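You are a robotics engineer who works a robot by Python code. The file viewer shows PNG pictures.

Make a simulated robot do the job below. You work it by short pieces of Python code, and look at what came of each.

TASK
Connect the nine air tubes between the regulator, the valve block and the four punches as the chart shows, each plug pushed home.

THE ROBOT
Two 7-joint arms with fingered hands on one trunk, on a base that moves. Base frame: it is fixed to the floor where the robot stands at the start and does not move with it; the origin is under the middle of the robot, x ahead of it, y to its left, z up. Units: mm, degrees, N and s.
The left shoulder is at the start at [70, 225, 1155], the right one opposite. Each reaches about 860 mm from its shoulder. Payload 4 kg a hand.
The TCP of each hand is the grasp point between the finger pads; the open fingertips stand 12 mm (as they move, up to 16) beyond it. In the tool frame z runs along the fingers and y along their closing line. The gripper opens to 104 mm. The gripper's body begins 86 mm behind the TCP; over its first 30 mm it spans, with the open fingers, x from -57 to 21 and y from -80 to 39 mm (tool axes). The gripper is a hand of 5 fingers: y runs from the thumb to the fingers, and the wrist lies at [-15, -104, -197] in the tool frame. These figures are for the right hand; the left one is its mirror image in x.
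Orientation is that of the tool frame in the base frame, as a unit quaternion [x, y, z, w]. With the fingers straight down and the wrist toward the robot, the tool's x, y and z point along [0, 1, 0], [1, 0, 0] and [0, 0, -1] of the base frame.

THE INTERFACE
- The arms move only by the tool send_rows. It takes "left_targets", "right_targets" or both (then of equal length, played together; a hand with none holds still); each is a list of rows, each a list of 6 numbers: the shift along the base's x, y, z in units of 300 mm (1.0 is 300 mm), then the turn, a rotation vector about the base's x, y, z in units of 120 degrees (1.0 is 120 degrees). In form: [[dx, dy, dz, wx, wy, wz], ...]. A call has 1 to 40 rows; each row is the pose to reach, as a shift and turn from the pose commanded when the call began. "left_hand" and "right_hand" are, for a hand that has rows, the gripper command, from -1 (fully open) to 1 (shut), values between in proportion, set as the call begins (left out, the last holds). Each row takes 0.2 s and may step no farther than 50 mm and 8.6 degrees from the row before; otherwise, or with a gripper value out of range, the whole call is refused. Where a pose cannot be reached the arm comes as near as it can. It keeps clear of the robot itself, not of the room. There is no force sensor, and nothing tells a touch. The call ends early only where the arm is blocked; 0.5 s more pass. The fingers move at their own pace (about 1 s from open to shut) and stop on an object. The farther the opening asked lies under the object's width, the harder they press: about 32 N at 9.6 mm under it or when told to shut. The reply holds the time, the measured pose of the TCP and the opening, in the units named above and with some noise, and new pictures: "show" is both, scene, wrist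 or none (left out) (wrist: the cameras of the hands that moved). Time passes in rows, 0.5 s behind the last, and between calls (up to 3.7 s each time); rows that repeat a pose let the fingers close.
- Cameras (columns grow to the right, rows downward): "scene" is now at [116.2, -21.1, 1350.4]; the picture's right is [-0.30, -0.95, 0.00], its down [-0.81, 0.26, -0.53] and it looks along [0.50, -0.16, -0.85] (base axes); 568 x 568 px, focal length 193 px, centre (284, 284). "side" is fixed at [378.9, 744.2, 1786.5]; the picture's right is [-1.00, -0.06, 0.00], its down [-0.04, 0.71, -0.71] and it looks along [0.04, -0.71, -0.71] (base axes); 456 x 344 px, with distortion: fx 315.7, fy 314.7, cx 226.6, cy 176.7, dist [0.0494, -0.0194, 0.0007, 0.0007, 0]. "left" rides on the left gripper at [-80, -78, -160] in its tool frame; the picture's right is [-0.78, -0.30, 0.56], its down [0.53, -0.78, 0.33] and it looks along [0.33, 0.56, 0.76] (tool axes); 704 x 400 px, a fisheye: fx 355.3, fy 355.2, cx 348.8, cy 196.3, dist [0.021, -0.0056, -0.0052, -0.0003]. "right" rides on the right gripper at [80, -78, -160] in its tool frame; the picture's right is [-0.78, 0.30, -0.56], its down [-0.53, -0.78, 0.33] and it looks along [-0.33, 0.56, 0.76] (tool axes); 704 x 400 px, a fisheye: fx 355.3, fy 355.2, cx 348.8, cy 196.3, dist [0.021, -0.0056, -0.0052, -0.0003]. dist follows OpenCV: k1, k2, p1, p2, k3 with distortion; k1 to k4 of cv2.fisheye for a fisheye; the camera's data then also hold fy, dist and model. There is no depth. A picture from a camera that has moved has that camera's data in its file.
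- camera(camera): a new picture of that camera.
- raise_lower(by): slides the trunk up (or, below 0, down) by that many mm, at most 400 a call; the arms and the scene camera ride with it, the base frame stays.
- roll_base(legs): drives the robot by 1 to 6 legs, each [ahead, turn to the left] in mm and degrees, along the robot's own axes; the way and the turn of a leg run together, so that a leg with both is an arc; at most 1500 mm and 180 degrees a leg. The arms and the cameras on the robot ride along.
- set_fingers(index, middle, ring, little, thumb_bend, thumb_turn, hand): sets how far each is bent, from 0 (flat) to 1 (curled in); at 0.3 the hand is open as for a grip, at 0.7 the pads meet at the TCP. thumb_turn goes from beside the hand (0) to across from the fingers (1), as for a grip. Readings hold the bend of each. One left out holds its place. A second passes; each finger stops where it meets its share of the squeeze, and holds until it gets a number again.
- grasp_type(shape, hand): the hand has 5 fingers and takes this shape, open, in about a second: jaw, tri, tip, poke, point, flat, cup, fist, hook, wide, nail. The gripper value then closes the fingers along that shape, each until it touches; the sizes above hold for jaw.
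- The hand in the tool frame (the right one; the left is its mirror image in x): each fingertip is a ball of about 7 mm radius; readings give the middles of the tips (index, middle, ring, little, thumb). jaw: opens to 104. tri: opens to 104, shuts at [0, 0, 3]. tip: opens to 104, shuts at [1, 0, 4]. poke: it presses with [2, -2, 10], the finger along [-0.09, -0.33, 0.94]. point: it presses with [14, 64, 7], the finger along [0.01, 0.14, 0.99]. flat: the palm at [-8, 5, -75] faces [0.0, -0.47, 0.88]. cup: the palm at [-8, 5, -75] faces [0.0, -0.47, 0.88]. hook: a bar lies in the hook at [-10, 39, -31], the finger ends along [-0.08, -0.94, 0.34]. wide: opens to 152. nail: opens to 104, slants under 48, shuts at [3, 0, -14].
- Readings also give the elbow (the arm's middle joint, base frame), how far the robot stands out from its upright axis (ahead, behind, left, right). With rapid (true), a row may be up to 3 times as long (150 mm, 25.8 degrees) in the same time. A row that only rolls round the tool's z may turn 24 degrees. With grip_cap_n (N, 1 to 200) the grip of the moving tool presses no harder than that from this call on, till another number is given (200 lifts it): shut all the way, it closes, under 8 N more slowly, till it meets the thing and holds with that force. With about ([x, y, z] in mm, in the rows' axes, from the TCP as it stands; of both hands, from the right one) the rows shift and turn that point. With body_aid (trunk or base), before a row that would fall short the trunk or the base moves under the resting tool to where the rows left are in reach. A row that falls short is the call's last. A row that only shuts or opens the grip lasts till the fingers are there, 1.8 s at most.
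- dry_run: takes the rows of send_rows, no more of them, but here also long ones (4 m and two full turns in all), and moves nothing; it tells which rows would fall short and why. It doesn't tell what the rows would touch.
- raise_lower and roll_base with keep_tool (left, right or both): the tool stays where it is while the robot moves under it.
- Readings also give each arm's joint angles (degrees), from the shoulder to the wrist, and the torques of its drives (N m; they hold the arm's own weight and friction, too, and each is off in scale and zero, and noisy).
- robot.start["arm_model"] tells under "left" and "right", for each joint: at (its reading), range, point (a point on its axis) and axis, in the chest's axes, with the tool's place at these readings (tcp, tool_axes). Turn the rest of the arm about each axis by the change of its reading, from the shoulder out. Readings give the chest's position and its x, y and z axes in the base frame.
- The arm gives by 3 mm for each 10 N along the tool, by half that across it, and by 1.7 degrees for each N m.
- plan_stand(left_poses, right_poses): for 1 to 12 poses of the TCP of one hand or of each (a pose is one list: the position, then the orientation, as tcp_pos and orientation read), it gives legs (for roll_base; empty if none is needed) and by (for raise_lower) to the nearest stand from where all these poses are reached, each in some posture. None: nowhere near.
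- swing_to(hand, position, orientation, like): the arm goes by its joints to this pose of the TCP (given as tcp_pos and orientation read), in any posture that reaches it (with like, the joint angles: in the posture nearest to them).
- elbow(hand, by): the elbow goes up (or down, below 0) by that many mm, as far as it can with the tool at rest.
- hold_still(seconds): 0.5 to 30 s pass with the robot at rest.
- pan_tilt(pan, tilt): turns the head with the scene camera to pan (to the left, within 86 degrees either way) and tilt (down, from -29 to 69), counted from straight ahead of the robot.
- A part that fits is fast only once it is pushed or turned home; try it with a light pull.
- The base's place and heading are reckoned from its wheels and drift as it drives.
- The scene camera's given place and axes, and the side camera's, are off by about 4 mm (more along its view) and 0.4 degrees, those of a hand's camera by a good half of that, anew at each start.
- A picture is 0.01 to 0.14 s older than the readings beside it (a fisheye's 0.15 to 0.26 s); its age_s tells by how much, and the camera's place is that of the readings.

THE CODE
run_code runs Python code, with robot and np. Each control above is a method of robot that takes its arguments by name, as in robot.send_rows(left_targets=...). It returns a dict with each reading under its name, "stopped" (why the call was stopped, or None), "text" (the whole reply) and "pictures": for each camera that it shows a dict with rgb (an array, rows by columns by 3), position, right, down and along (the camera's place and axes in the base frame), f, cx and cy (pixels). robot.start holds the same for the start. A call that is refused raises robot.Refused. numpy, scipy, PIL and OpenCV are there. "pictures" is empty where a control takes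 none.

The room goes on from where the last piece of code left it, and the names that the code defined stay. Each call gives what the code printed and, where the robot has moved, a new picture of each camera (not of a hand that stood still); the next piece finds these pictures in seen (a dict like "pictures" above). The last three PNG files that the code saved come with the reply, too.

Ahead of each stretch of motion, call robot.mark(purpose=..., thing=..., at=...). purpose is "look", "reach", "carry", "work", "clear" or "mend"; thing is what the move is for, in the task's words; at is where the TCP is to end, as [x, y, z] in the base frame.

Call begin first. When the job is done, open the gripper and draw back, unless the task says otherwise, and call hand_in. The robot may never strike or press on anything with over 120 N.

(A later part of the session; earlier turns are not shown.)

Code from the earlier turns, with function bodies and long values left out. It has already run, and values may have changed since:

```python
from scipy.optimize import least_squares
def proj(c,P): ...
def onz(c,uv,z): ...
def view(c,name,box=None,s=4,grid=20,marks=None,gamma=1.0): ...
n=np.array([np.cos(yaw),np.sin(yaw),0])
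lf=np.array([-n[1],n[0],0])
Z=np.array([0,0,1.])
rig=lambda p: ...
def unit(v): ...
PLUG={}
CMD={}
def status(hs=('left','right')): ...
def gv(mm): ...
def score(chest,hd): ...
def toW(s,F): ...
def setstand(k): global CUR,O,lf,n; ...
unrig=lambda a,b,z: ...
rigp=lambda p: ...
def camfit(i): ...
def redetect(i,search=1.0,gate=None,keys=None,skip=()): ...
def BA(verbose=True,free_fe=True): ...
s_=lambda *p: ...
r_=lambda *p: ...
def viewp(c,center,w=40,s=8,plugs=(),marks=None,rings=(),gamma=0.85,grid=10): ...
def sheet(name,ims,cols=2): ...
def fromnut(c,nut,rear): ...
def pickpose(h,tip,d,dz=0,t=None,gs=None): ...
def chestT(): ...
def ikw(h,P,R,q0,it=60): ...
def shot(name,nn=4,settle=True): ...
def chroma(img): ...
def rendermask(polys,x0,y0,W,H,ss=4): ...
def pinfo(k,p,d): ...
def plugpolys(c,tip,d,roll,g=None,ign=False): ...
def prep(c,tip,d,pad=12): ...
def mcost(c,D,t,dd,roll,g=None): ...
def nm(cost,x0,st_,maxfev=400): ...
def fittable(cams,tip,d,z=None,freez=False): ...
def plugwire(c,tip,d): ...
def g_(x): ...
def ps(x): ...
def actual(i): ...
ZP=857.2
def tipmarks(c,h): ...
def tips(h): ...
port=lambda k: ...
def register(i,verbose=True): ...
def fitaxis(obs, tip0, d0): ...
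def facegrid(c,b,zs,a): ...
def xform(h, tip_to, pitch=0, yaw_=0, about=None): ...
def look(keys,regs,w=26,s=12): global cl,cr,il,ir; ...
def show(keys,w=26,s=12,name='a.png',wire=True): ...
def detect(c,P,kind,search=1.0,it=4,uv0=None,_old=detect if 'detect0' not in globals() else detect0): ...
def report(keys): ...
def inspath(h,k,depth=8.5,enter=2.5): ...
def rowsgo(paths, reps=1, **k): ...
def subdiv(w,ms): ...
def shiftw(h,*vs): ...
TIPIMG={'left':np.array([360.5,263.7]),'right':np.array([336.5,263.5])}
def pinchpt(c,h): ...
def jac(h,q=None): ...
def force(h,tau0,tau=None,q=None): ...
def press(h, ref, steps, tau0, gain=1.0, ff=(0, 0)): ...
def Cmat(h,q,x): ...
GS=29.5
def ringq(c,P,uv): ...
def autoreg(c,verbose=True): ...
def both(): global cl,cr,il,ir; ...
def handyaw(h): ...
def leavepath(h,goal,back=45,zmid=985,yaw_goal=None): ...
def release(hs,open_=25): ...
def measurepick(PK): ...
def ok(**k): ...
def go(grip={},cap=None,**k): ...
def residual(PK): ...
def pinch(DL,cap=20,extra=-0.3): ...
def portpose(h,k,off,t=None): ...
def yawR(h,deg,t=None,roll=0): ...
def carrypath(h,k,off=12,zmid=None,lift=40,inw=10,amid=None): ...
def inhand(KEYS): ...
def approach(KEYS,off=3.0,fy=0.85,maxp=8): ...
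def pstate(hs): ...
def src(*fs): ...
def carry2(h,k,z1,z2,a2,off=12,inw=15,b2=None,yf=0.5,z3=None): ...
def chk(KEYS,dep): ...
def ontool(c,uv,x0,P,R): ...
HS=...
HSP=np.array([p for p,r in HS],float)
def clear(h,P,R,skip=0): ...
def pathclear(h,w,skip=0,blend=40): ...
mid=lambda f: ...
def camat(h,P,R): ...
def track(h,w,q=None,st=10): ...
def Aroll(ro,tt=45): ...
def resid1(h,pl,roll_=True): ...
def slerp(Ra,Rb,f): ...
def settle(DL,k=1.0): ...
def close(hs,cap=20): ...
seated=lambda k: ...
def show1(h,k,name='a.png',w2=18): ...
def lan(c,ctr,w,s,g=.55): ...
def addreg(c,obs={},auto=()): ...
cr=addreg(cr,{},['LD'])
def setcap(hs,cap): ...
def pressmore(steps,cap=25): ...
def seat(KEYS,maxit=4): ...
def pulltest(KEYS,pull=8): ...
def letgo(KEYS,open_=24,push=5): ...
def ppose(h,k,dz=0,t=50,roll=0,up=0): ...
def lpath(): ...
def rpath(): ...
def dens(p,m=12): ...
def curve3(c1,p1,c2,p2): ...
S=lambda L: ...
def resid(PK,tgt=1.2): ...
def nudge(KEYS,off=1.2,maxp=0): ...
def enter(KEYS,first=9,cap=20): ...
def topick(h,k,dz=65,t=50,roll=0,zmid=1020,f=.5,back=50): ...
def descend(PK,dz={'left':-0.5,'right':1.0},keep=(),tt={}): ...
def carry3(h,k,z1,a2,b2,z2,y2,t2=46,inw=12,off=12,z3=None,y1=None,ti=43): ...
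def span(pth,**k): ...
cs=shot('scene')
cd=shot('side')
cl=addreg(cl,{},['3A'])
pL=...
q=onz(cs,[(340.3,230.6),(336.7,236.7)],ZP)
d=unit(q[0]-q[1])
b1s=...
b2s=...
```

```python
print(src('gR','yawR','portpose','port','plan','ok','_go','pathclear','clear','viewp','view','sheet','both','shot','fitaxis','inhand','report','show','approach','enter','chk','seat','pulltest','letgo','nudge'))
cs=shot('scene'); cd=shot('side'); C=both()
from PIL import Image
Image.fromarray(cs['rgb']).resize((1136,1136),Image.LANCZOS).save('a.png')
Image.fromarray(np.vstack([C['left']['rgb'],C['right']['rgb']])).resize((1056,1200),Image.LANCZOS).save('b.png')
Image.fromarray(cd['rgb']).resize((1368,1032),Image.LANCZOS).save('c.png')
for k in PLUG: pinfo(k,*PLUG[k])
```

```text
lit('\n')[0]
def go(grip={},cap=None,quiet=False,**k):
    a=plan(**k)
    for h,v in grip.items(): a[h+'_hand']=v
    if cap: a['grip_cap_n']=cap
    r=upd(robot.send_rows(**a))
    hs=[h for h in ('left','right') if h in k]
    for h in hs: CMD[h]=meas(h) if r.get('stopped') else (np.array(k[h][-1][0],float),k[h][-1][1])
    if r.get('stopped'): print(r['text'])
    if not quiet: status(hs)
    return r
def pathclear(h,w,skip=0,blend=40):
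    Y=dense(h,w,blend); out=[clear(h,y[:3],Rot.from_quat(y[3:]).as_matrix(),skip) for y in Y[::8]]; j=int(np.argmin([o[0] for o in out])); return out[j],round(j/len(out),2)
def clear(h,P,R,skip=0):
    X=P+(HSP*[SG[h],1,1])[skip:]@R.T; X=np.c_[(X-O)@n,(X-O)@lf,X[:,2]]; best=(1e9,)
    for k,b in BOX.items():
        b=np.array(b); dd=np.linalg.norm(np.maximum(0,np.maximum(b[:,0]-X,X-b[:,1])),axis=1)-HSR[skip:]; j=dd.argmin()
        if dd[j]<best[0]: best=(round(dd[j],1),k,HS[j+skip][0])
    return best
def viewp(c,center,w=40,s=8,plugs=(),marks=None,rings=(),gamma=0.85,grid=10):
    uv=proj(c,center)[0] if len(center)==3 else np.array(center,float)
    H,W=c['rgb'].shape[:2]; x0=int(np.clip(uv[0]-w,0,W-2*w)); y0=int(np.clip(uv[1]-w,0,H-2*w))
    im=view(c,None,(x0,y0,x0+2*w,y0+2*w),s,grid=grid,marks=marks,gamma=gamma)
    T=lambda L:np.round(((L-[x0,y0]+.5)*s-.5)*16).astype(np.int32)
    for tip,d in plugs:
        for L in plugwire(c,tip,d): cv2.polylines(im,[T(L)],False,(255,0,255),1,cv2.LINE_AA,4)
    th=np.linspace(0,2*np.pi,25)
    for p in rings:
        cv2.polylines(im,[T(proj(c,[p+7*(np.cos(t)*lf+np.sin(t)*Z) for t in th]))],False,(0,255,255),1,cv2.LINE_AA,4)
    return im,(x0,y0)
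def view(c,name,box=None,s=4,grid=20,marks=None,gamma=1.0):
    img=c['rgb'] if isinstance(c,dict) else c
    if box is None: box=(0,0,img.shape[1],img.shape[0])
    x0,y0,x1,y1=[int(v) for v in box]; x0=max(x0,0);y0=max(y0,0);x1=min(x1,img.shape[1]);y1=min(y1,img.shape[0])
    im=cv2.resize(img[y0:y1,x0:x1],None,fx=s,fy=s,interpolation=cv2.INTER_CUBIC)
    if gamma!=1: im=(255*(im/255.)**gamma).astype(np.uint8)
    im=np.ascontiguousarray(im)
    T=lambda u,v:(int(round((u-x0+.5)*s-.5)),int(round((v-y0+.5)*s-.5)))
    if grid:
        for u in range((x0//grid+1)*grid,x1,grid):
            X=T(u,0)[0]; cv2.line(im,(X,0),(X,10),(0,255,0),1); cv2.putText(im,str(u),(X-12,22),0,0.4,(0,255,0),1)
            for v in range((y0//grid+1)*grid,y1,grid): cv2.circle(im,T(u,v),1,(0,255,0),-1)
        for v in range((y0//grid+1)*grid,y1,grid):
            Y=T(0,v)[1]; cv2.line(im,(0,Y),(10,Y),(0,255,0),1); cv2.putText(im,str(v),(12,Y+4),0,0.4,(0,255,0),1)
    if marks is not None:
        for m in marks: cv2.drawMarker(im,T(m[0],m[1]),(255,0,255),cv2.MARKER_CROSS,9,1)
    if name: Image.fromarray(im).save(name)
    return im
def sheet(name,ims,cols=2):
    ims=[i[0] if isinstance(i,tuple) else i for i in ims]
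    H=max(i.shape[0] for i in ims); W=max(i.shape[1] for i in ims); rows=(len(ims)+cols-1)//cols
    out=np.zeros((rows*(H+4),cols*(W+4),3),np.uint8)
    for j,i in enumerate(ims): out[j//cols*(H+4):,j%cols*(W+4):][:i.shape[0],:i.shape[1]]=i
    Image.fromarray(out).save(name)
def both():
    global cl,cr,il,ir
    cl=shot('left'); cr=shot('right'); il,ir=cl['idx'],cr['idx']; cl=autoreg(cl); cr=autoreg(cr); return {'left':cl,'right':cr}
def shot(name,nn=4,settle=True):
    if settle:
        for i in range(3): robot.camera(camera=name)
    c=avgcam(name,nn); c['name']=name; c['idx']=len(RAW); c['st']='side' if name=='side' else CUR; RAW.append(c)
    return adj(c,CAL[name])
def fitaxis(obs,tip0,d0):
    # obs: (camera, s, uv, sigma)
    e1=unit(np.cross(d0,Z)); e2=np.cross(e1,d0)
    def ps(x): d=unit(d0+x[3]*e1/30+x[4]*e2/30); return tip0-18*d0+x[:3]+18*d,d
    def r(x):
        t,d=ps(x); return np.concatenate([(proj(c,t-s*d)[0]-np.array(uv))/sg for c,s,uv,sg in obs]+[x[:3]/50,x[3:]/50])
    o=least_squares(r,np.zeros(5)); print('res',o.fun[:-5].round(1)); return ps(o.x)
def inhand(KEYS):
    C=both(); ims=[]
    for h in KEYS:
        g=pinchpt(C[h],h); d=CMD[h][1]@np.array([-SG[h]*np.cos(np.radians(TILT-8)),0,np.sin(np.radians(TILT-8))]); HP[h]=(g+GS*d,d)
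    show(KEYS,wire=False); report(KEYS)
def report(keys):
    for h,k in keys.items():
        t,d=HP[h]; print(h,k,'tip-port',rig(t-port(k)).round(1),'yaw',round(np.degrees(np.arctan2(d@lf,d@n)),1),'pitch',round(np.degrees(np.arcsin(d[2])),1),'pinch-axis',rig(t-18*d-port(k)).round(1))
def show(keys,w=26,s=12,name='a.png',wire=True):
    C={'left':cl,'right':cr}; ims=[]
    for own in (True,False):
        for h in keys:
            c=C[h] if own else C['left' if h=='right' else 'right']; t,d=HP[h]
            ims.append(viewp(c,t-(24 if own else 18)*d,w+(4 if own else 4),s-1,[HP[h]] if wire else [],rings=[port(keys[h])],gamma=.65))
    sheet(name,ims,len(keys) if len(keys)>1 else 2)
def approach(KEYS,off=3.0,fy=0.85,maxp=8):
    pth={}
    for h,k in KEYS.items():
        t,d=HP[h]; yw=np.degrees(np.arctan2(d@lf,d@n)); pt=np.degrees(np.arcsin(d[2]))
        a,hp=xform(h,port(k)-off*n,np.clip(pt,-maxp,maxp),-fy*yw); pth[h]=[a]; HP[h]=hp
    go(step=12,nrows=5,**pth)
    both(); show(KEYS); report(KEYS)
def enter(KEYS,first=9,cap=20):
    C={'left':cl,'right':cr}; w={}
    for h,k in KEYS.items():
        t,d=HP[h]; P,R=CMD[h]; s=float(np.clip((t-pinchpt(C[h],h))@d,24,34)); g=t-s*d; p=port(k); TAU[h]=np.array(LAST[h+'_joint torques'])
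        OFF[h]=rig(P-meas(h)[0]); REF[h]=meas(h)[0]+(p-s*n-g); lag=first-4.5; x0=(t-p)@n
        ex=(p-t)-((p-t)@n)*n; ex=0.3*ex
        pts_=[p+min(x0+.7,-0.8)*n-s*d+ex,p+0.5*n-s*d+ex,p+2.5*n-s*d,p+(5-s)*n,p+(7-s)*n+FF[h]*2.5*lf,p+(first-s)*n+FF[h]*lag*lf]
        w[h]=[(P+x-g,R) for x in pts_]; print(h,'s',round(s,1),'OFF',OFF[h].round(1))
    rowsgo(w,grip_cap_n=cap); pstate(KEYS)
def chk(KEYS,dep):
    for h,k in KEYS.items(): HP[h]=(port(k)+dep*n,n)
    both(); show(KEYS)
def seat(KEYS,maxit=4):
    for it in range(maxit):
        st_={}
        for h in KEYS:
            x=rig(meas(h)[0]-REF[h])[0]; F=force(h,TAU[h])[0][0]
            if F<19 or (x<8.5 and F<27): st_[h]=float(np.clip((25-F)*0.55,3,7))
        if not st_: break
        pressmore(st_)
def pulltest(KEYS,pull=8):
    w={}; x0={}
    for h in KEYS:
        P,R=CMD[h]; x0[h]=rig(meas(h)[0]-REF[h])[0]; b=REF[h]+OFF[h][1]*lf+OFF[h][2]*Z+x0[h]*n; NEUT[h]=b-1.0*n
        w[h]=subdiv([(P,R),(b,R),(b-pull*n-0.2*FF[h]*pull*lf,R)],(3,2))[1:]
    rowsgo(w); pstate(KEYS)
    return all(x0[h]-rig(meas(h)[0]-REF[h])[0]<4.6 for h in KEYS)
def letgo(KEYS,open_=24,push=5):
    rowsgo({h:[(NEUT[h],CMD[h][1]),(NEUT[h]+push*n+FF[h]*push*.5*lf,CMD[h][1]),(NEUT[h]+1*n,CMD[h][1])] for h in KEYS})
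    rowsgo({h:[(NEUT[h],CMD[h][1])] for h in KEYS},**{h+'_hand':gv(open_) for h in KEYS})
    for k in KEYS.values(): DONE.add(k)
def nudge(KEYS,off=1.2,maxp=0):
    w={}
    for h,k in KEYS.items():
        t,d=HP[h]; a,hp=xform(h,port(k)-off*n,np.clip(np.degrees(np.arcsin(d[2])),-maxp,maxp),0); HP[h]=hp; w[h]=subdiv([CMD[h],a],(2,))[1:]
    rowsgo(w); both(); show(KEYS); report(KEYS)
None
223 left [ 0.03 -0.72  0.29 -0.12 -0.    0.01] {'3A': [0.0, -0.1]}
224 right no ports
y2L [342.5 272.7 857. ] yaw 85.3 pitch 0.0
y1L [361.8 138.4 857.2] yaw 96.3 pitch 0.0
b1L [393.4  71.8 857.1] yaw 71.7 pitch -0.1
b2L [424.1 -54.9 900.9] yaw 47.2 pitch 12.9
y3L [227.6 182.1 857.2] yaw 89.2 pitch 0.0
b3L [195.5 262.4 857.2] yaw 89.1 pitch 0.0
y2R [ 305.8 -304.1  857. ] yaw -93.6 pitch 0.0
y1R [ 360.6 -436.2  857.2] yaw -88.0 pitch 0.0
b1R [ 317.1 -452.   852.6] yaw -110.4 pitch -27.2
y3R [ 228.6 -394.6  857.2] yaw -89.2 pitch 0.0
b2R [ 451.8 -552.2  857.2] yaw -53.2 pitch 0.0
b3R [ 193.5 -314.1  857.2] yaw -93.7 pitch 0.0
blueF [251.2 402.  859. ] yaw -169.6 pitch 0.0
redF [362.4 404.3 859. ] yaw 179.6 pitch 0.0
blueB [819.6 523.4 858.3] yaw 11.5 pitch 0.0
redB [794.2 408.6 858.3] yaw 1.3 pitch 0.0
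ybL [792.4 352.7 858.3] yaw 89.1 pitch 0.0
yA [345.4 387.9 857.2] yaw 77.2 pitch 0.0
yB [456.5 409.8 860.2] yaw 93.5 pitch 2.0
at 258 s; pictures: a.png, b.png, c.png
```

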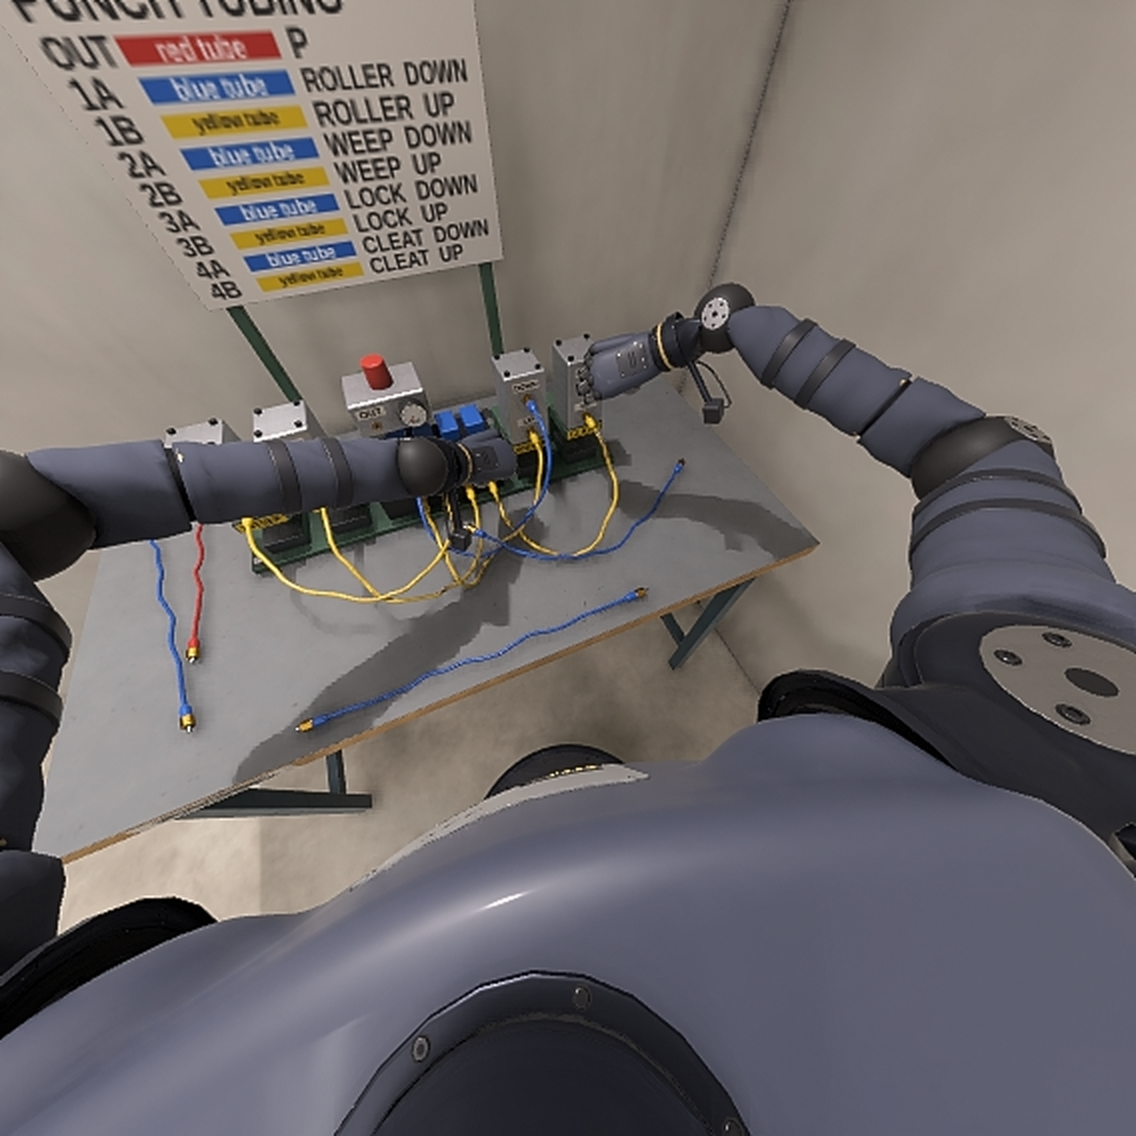

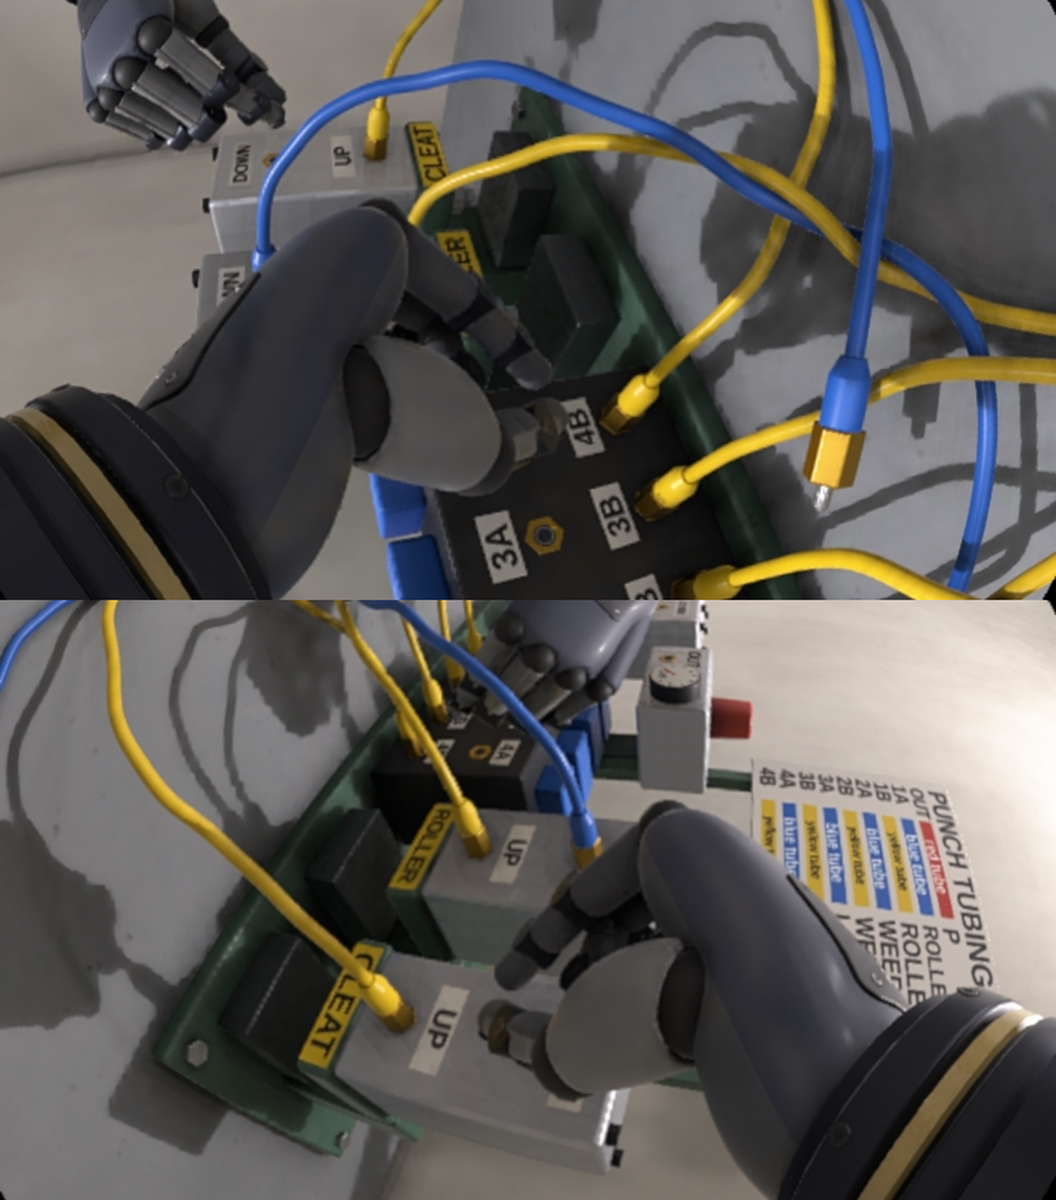

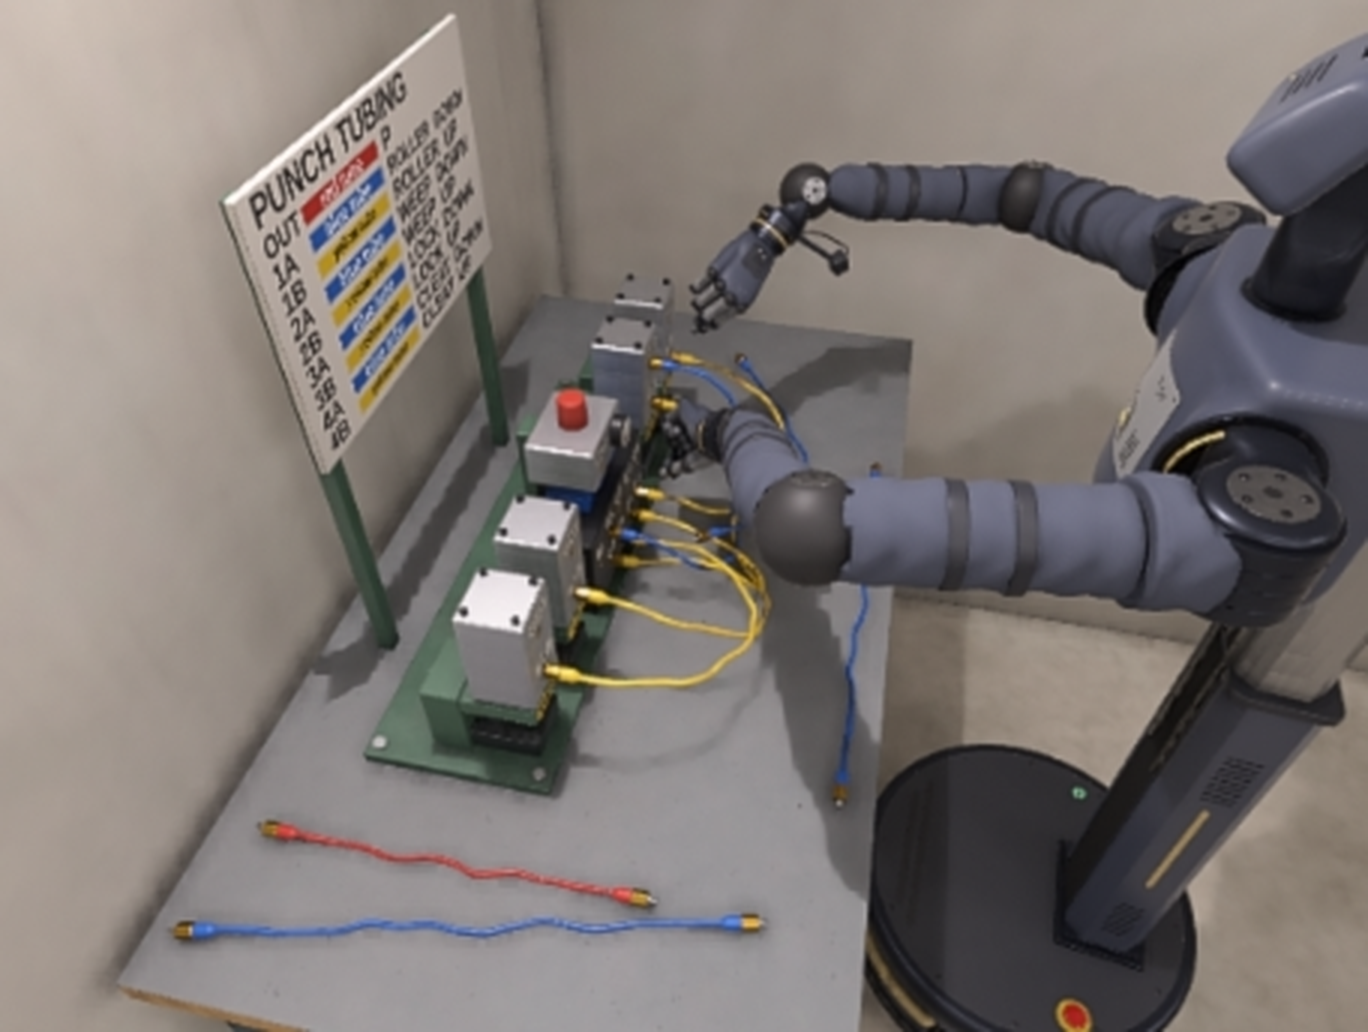

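```python
cl_b2=cl
PK={'left':'b2L','right':'b2R'}
P,R=CMD['left']; G=ppose('left','b2L',42,46)
wl=[(P-22*n+18*Z,R),G]
P,R=CMD['right']; G=ppose('right','b2R',65,50)
wr=[(P-40*n+5*Z-25*lf,R),(unrig(425,-480,1020),slerp(R,G[1],.6)),G]
pth={'left':wl,'right':wr}
print(ok(step=32,**pth))
for h in pth: print(h,pathclear(h,pth[h]),rigp(pth[h][-1][0]))
for h,k,t in (('left','b2L',46),('right','b2R',50)):
    print(h,ok(**{h:pth[h]+[ppose(h,k,0,t)]}),clear(h,*ppose(h,k,0,t),skip=0))
print(HS)
```

```text
(True, 'every row is in reach')
left ((35.8, 'valve', (0, 20, 3)), 0.0) [403.43 -78.79 938.02]
right ((34.4, 'CLEAT', (0, -20, 3)), 0.0) [ 433.36 -525.94  924.32]
left (True, 'every row is in reach') (36.3, 'table', (80, -78, -160))
right (True, 'every row is in reach') (-0.6, 'table', (0, -20, 3))
[((0, -20, 3), 8), ((0, 20, 3), 8), ((3, 32, -12), 9), ((3, 47, -30), 10), ((6, 45, -62), 13), ((0, -32, -25), 10), ((0, -36, -55), 14), ((5, -35, -85), 20), ((-12, 45, -45), 10), ((-29, 42, -48), 10), ((-46, 36, -55), 10), ((-10, 0, -46), 8), ((-25, -5, -55), 8), ((-37, -6, -62), 8), ((-30, 35, -75), 14), ((-45, 25, -85), 13), ((5, 20, -95), 18), ((5, -20, -120), 20), ((-40, -20, -120), 20), ((-15, -55, -150), 36), ((-15, -104, -197), 40), ((80, -78, -160), 24), ((40, -80, -165), 12)]
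at 258 s; pictures: scene, side
```

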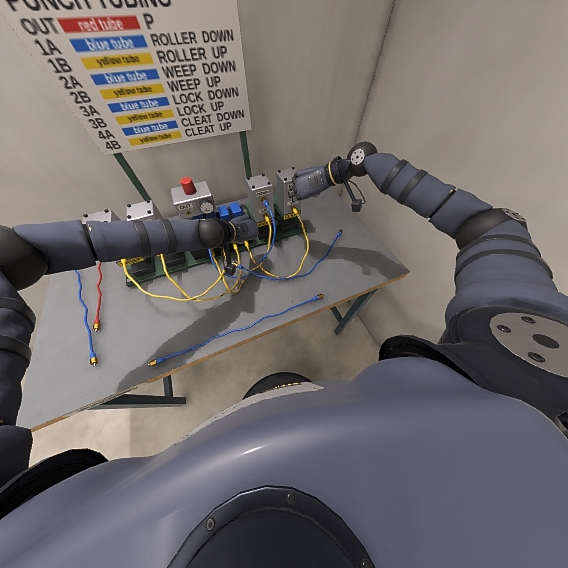

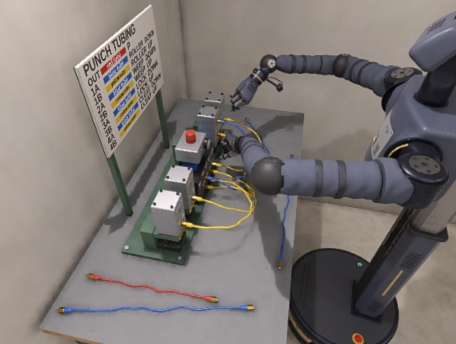

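```python
robot.mark(purpose='mend',thing='dropped blue tube for 4A - CLEAT DOWN',at=ppose('left','b2L',0,46)[0].round().tolist())
go(step=32,grip={'left':gv(27),'right':gv(27)},**pth)
C=both()
p,d,fv,ro=fittable([C['right']],*PLUG['b2R'],ZP); print(rig(p-PLUG['b2R'][0]).round(1),round(fv)); pinfo('b2R',p,d); cand=(p,d)
sheet('a.png',[viewp(C['left'],PLUG['b2L'][0]-22*PLUG['b2L'][1],42,7,[PLUG['b2L']]),viewp(C['right'],p-22*d,42,7,[cand])])
Image.fromarray(np.vstack([C['left']['rgb'],C['right']['rgb']])).resize((1056,1200),Image.LANCZOS).save('b.png')
```

```text
left tcp [ 385.1 -138.2  941.1] gap 24.8 q [  76.    3. -111.   94.   12.  -96.   46.] el [ 274.  121. 1169.] err(rig) [0.5 1.4 3.1] rot [-0.5 -0.2 -0. ]
right tcp [ 343.8 -584.6  922.7] gap 27.9 q [ 40.  65. -58.  92.  19. -30.  -2.] el [-111. -542. 1146.] err(rig) [-1.1  1.2 -1.6] rot [0.2 0.  0.5]
t 261.2 base [-155.3, 2.7, -14.4] chest [-156.8, 0.3, 1256.0]
225 left [ 0.5  -0.29  0.78 -0.08 -0.09 -0.07] {'2A': [-0.1, -0.2], '4A': [0.2, 0.2]}
226 right no ports
[-0.4  2.1  0. ] 67
b2R [ 451.3 -550.1  857.2] yaw -53.0 pitch 0.0
at 261 s; pictures: scene, right, left, side, a.png, b.png
```

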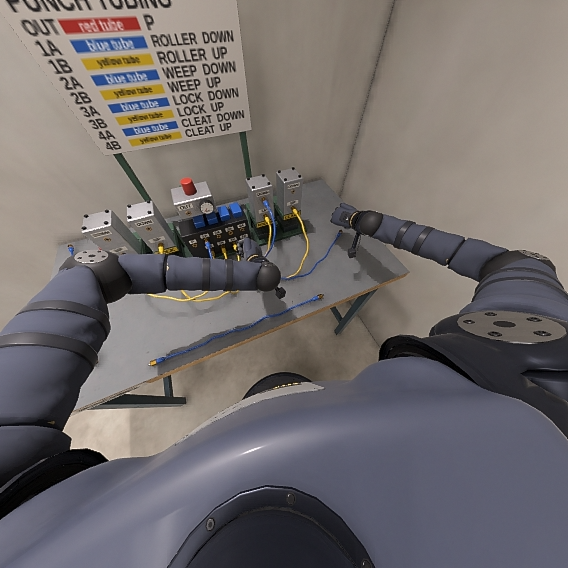

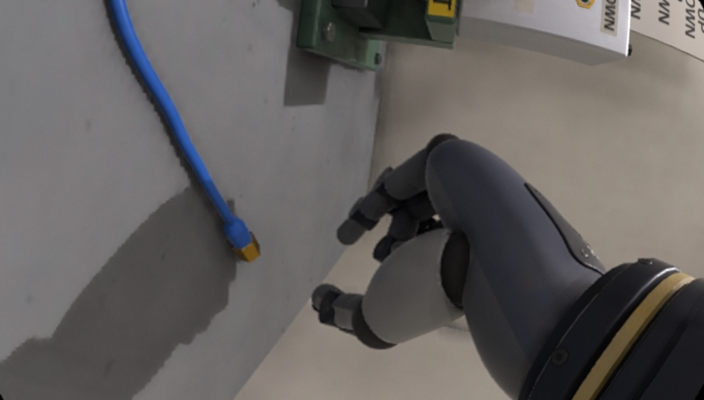

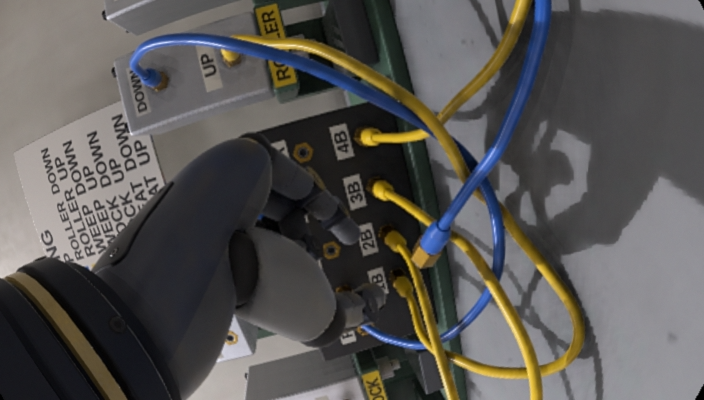

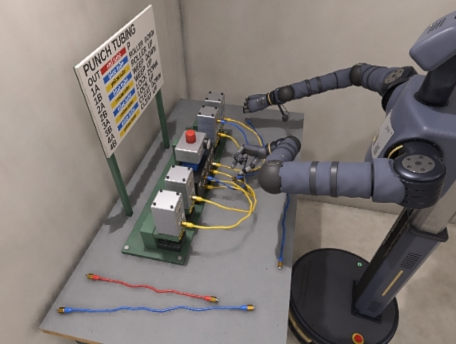

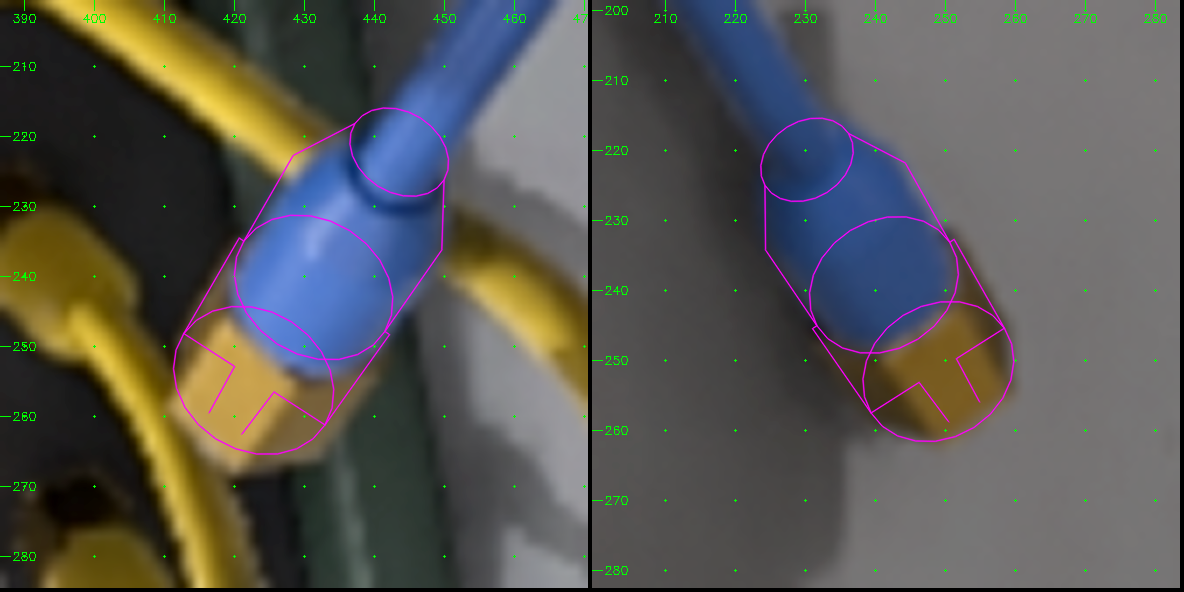

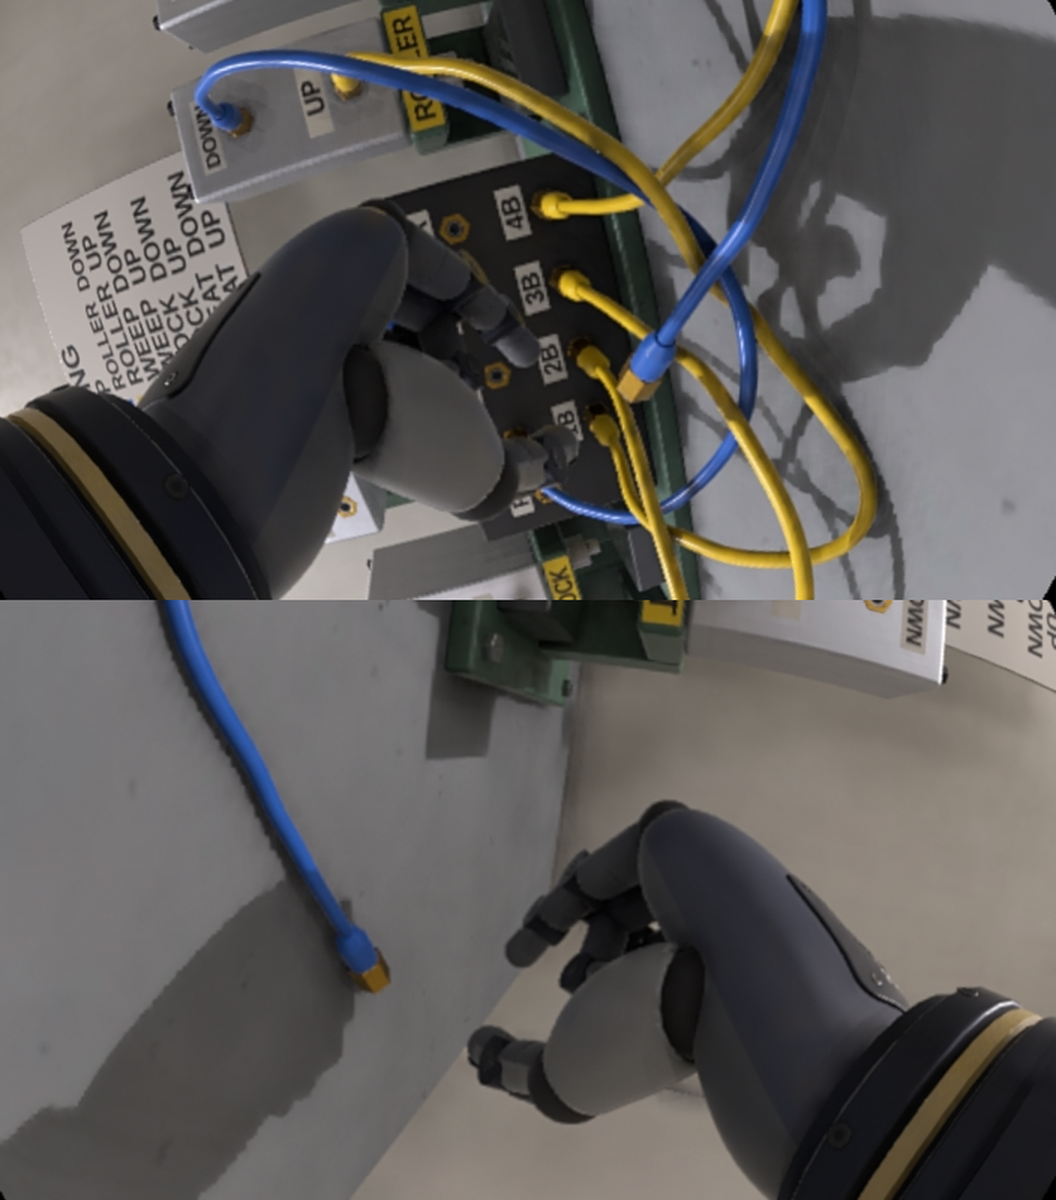

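```python
PLUG['b2R']=cand
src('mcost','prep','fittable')
p,d=PLUG['b2L']
sheet('a.png',[viewp(c,p-22*d,w,s,[PLUG['b2L']]) for c,w,s in ((cl_b2,60,6),(cl,36,10))]+[viewp(c,p-22*d,w,s) for c,w,s in ((cl_b2,60,6),(cl,36,10))])
```

```text
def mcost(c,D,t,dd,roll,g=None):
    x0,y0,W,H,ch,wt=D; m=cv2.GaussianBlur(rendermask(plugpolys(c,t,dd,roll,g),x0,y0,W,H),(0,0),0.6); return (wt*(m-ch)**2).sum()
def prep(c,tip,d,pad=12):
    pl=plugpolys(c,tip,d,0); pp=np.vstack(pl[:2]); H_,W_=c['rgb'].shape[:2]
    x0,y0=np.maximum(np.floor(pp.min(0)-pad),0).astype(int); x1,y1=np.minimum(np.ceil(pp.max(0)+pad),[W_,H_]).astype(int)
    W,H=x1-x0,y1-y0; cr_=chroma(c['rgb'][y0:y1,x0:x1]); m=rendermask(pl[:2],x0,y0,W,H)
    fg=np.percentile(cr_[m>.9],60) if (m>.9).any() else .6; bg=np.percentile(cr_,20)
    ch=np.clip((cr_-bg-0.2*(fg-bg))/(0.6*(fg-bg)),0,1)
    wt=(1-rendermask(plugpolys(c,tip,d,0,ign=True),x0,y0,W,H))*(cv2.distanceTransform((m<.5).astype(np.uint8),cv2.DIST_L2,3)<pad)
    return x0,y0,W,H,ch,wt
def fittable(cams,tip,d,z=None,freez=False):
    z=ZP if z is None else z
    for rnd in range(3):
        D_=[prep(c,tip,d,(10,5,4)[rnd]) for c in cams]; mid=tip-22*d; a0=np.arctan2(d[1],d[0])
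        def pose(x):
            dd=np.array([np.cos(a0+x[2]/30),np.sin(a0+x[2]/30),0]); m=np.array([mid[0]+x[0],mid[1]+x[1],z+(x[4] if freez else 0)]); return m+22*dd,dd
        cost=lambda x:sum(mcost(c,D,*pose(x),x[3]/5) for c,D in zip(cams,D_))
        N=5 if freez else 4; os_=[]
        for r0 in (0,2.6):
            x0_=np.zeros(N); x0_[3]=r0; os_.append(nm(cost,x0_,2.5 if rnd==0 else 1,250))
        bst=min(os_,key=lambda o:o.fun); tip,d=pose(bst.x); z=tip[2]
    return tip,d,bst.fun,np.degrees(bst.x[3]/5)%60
at 261 s; pictures: a.png
```

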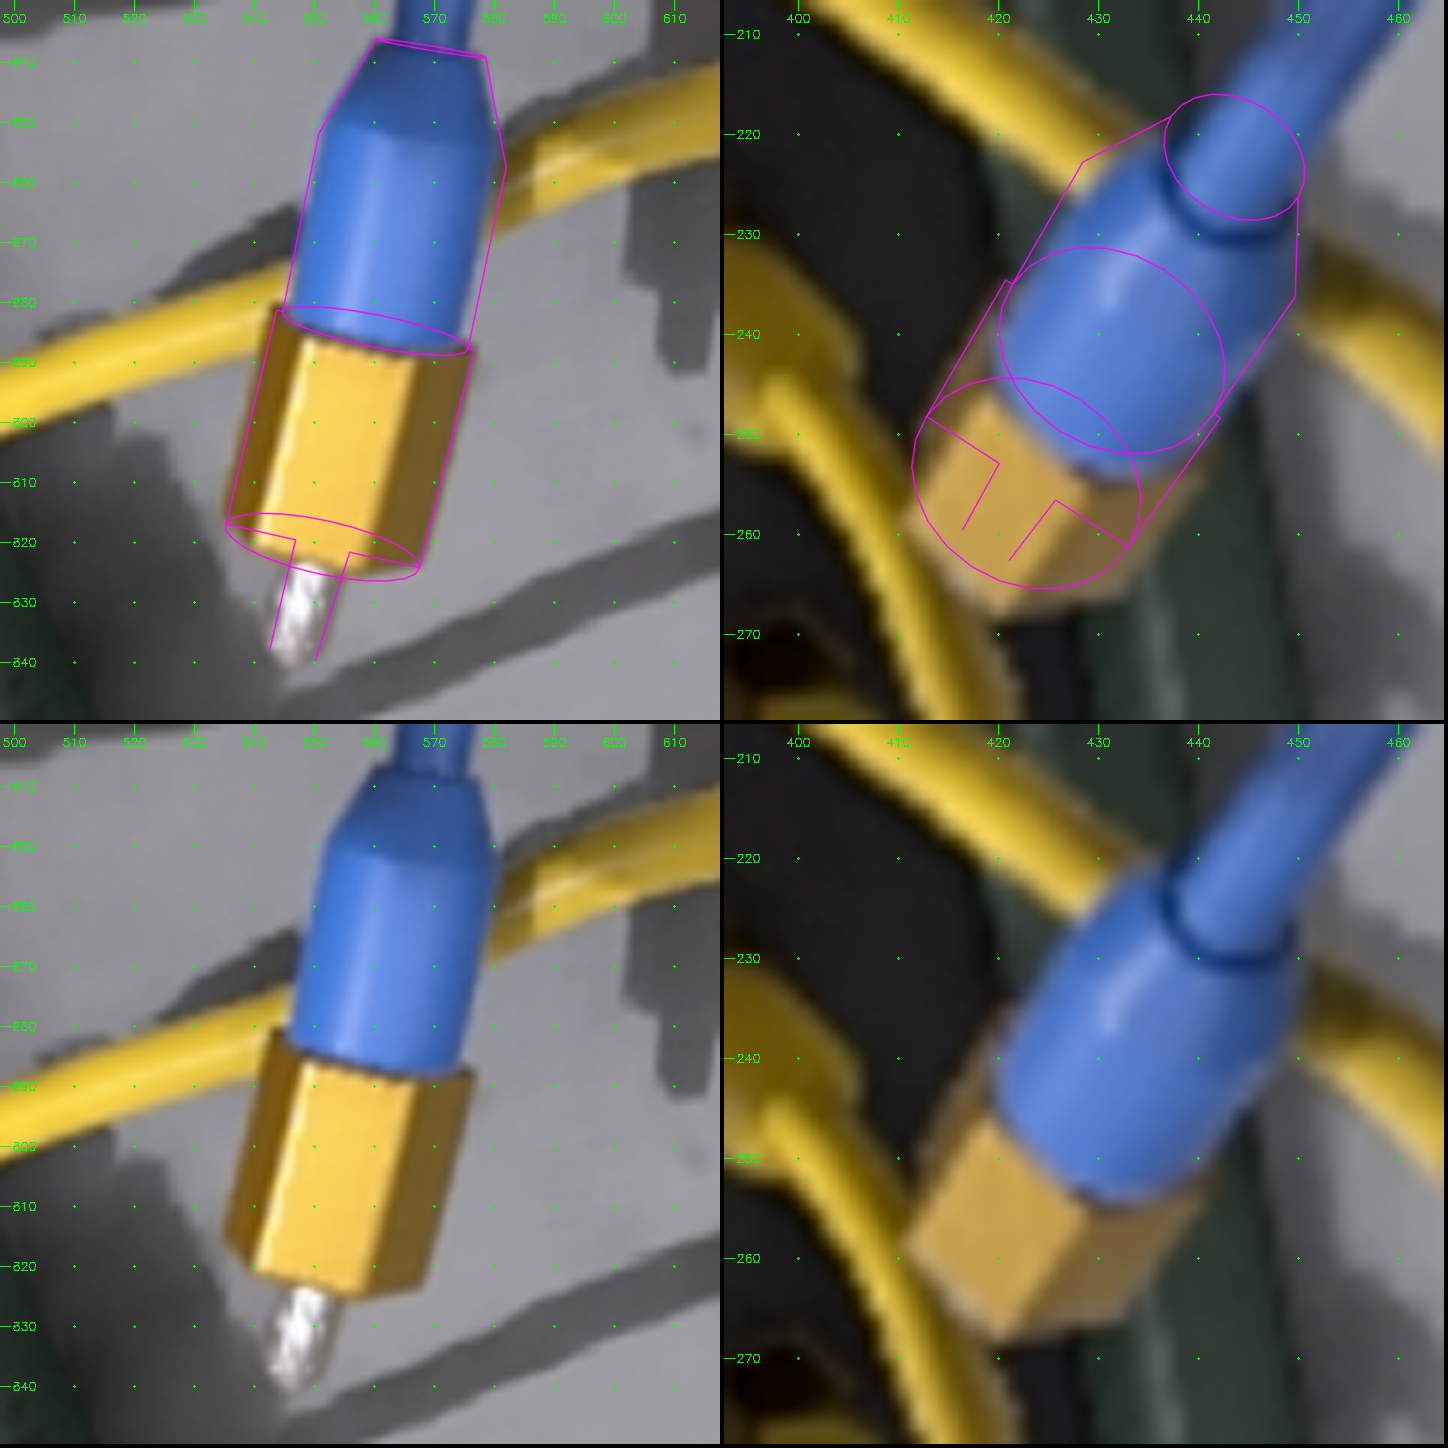

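```python
p,d=fitaxis([(cl_b2,45,(568.5,237.5),.7),(cl_b2,24.7,(560.3,284.7),.7),(cl_b2,8.5,(551.3,320.3),.7),(cl_b2,0,(546.5,339),1),(cl,45,(443.2,224.2),.5),(cl,24.7,(431,243.7),.5),(cl,8.5,(422,256.5),.7)],*PLUG['b2L'])
pinfo('b2L',p,d); PLUG['b2L']=(p,d)
descend(PK,dz={'left':0.5,'right':1.0},tt={'left':46})
old=dict(PLUG)
DL=resid(PK,1.3)
print({h:rig(DL[h]).round(1) for h in DL})
```

```text
res [ 2.  -0.3  0.3  0.1  0.5  1.1  0.1  0.3 -1.  -0.6 -1.  -1.3 -0.  -0.3]
b2L [423.1 -54.6 901.9] yaw 47.2 pitch 12.8
left tcp [ 383.4 -141.2  896.8] gap 24.8 q [  71.    2. -114.   88.    8.  -94.   48.] el [ 262.  118. 1141.] err(rig) [ 0.3 -2.1 -0.8] rot [-0.4 -0.2 -0.1]
right tcp [ 343.6 -582.6  864. ] gap 27.9 q [ 33.  59. -56.  85.   9. -25.   3.] el [-106. -527. 1107.] err(rig) [-1.1  1.1  3.7] rot [0.1 0.1 0.3]
t 262.8 base [-155.3, 2.7, -14.4] chest [-156.9, 0.2, 1255.9]
227 left no ports
228 right [-0.26 -0.26  0.14 -0.02  0.05  0.06] {'CD': [-0.0, -0.0]}
left plug moved [ 1.5  1.8 -0.8] to go: along 0.6 y 1.5 up 1.4
right plug moved [ 2.7 -0.2  0.1] to go: along 0.9 y 2.0 up -3.4
{'left': array([ 1.2, -1. ,  2.7]), 'right': array([ 2.2,  0.5, -2.1])}
at 263 s; pictures: scene, right, left, side, a.png
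```

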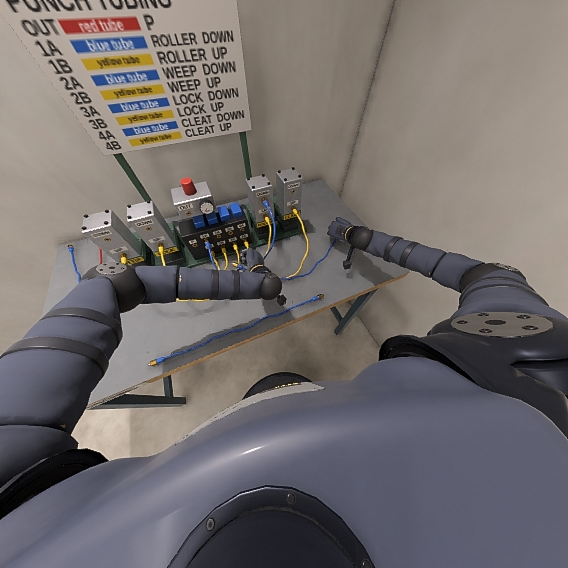

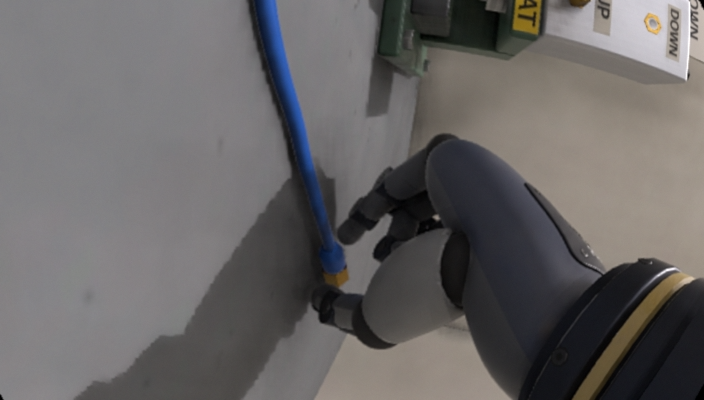

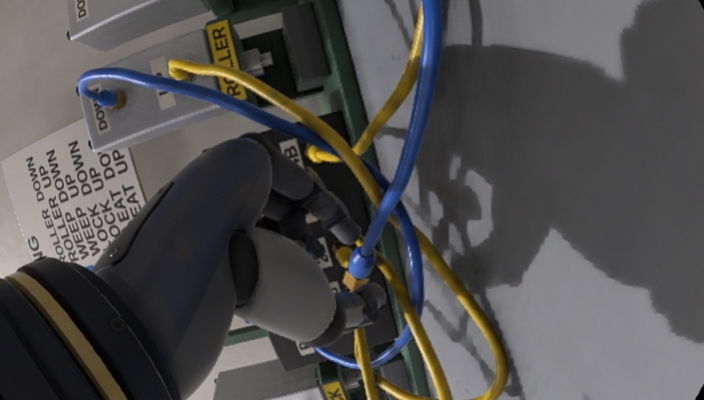

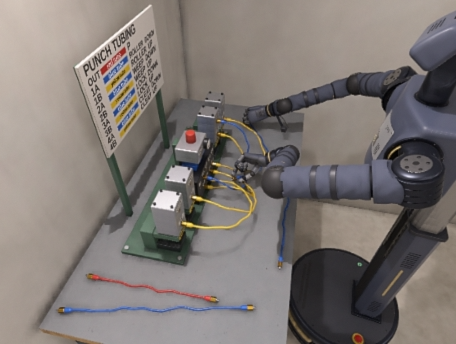

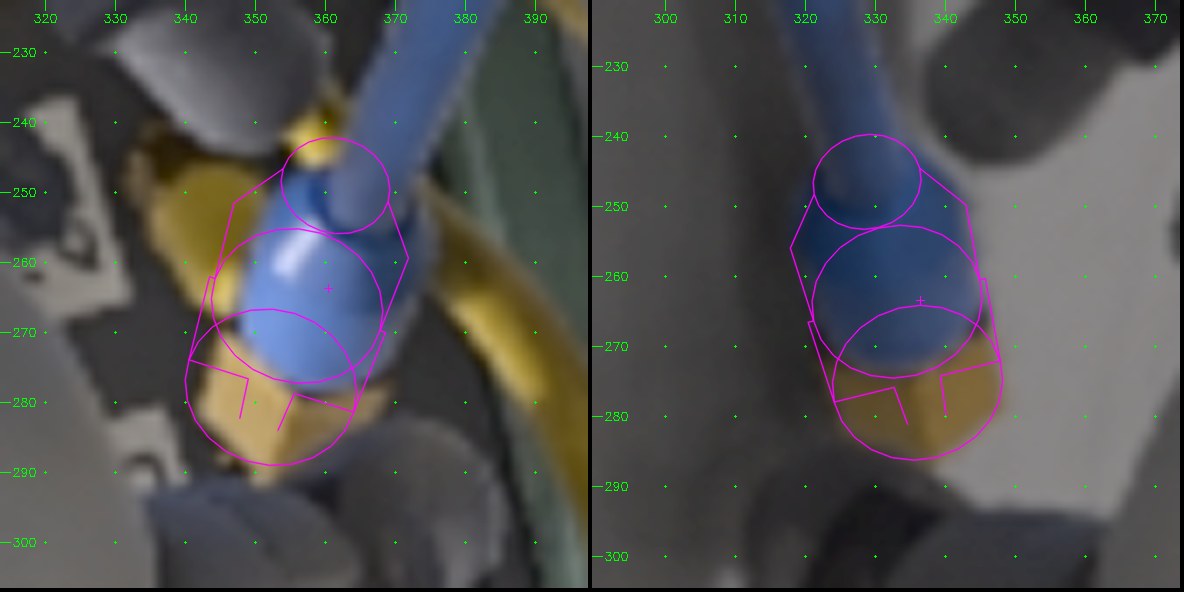

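```python
def residc(h,k,clicks,p,d,tgt=1.3):
    c={'left':cl,'right':cr}[h]; R=CMD[h][1]; e=unit(R[:,1]-(R[:,1]@d)*d); u=np.cross(d,e); u*=np.sign(u[2])
    def ps(x): dd=unit(d+x[2]/40*u+x[3]/40*e); return p-GS*d+x[0]*e+x[1]*u+GS*dd,dd
    def r(x):
        t,dd=ps(x); return np.concatenate([(proj(c,t-s*dd)[0]-np.array(uv))/.6 for s,uv in clicks]+[x[2:]/1.0])
    o=least_squares(r,np.zeros(4)); t,dd=ps(o.x); dl=t-GS*dd-pinchpt(c,h)
    print(h,'plug moved',o.x.round(1),'to go: along',round(dl@dd,1),'y',round(dl@e,1),'up',round(dl@u,1),o.fun.round(1))
    PLUG[k]=(t,dd); return dl+tgt*u
DL['left']=residc('left','b2L',[(45,(365.3,250.3)),(24.7,(358.7,268)),(8.5,(353.5,280.5))],*old['b2L'])
print(rig(DL['left']))
sheet('a.png',[viewp(cl,PLUG['b2L'][0]-25*PLUG['b2L'][1],36,10,[PLUG['b2L']],[TIPIMG['left']],gamma=.7),viewp(cl,PLUG['b2L'][0]-25*PLUG['b2L'][1],36,10,gamma=.7)])
```

```text
left plug moved [-0.1  0.7  0.6 -0.6] to go: along 0.6 y 0.0 up 0.2 [-0.   0.2 -0.4  0.2  0.4 -0.5  0.6 -0.6]
[0.21 0.19 1.59]
at 263 s; pictures: a.png
```

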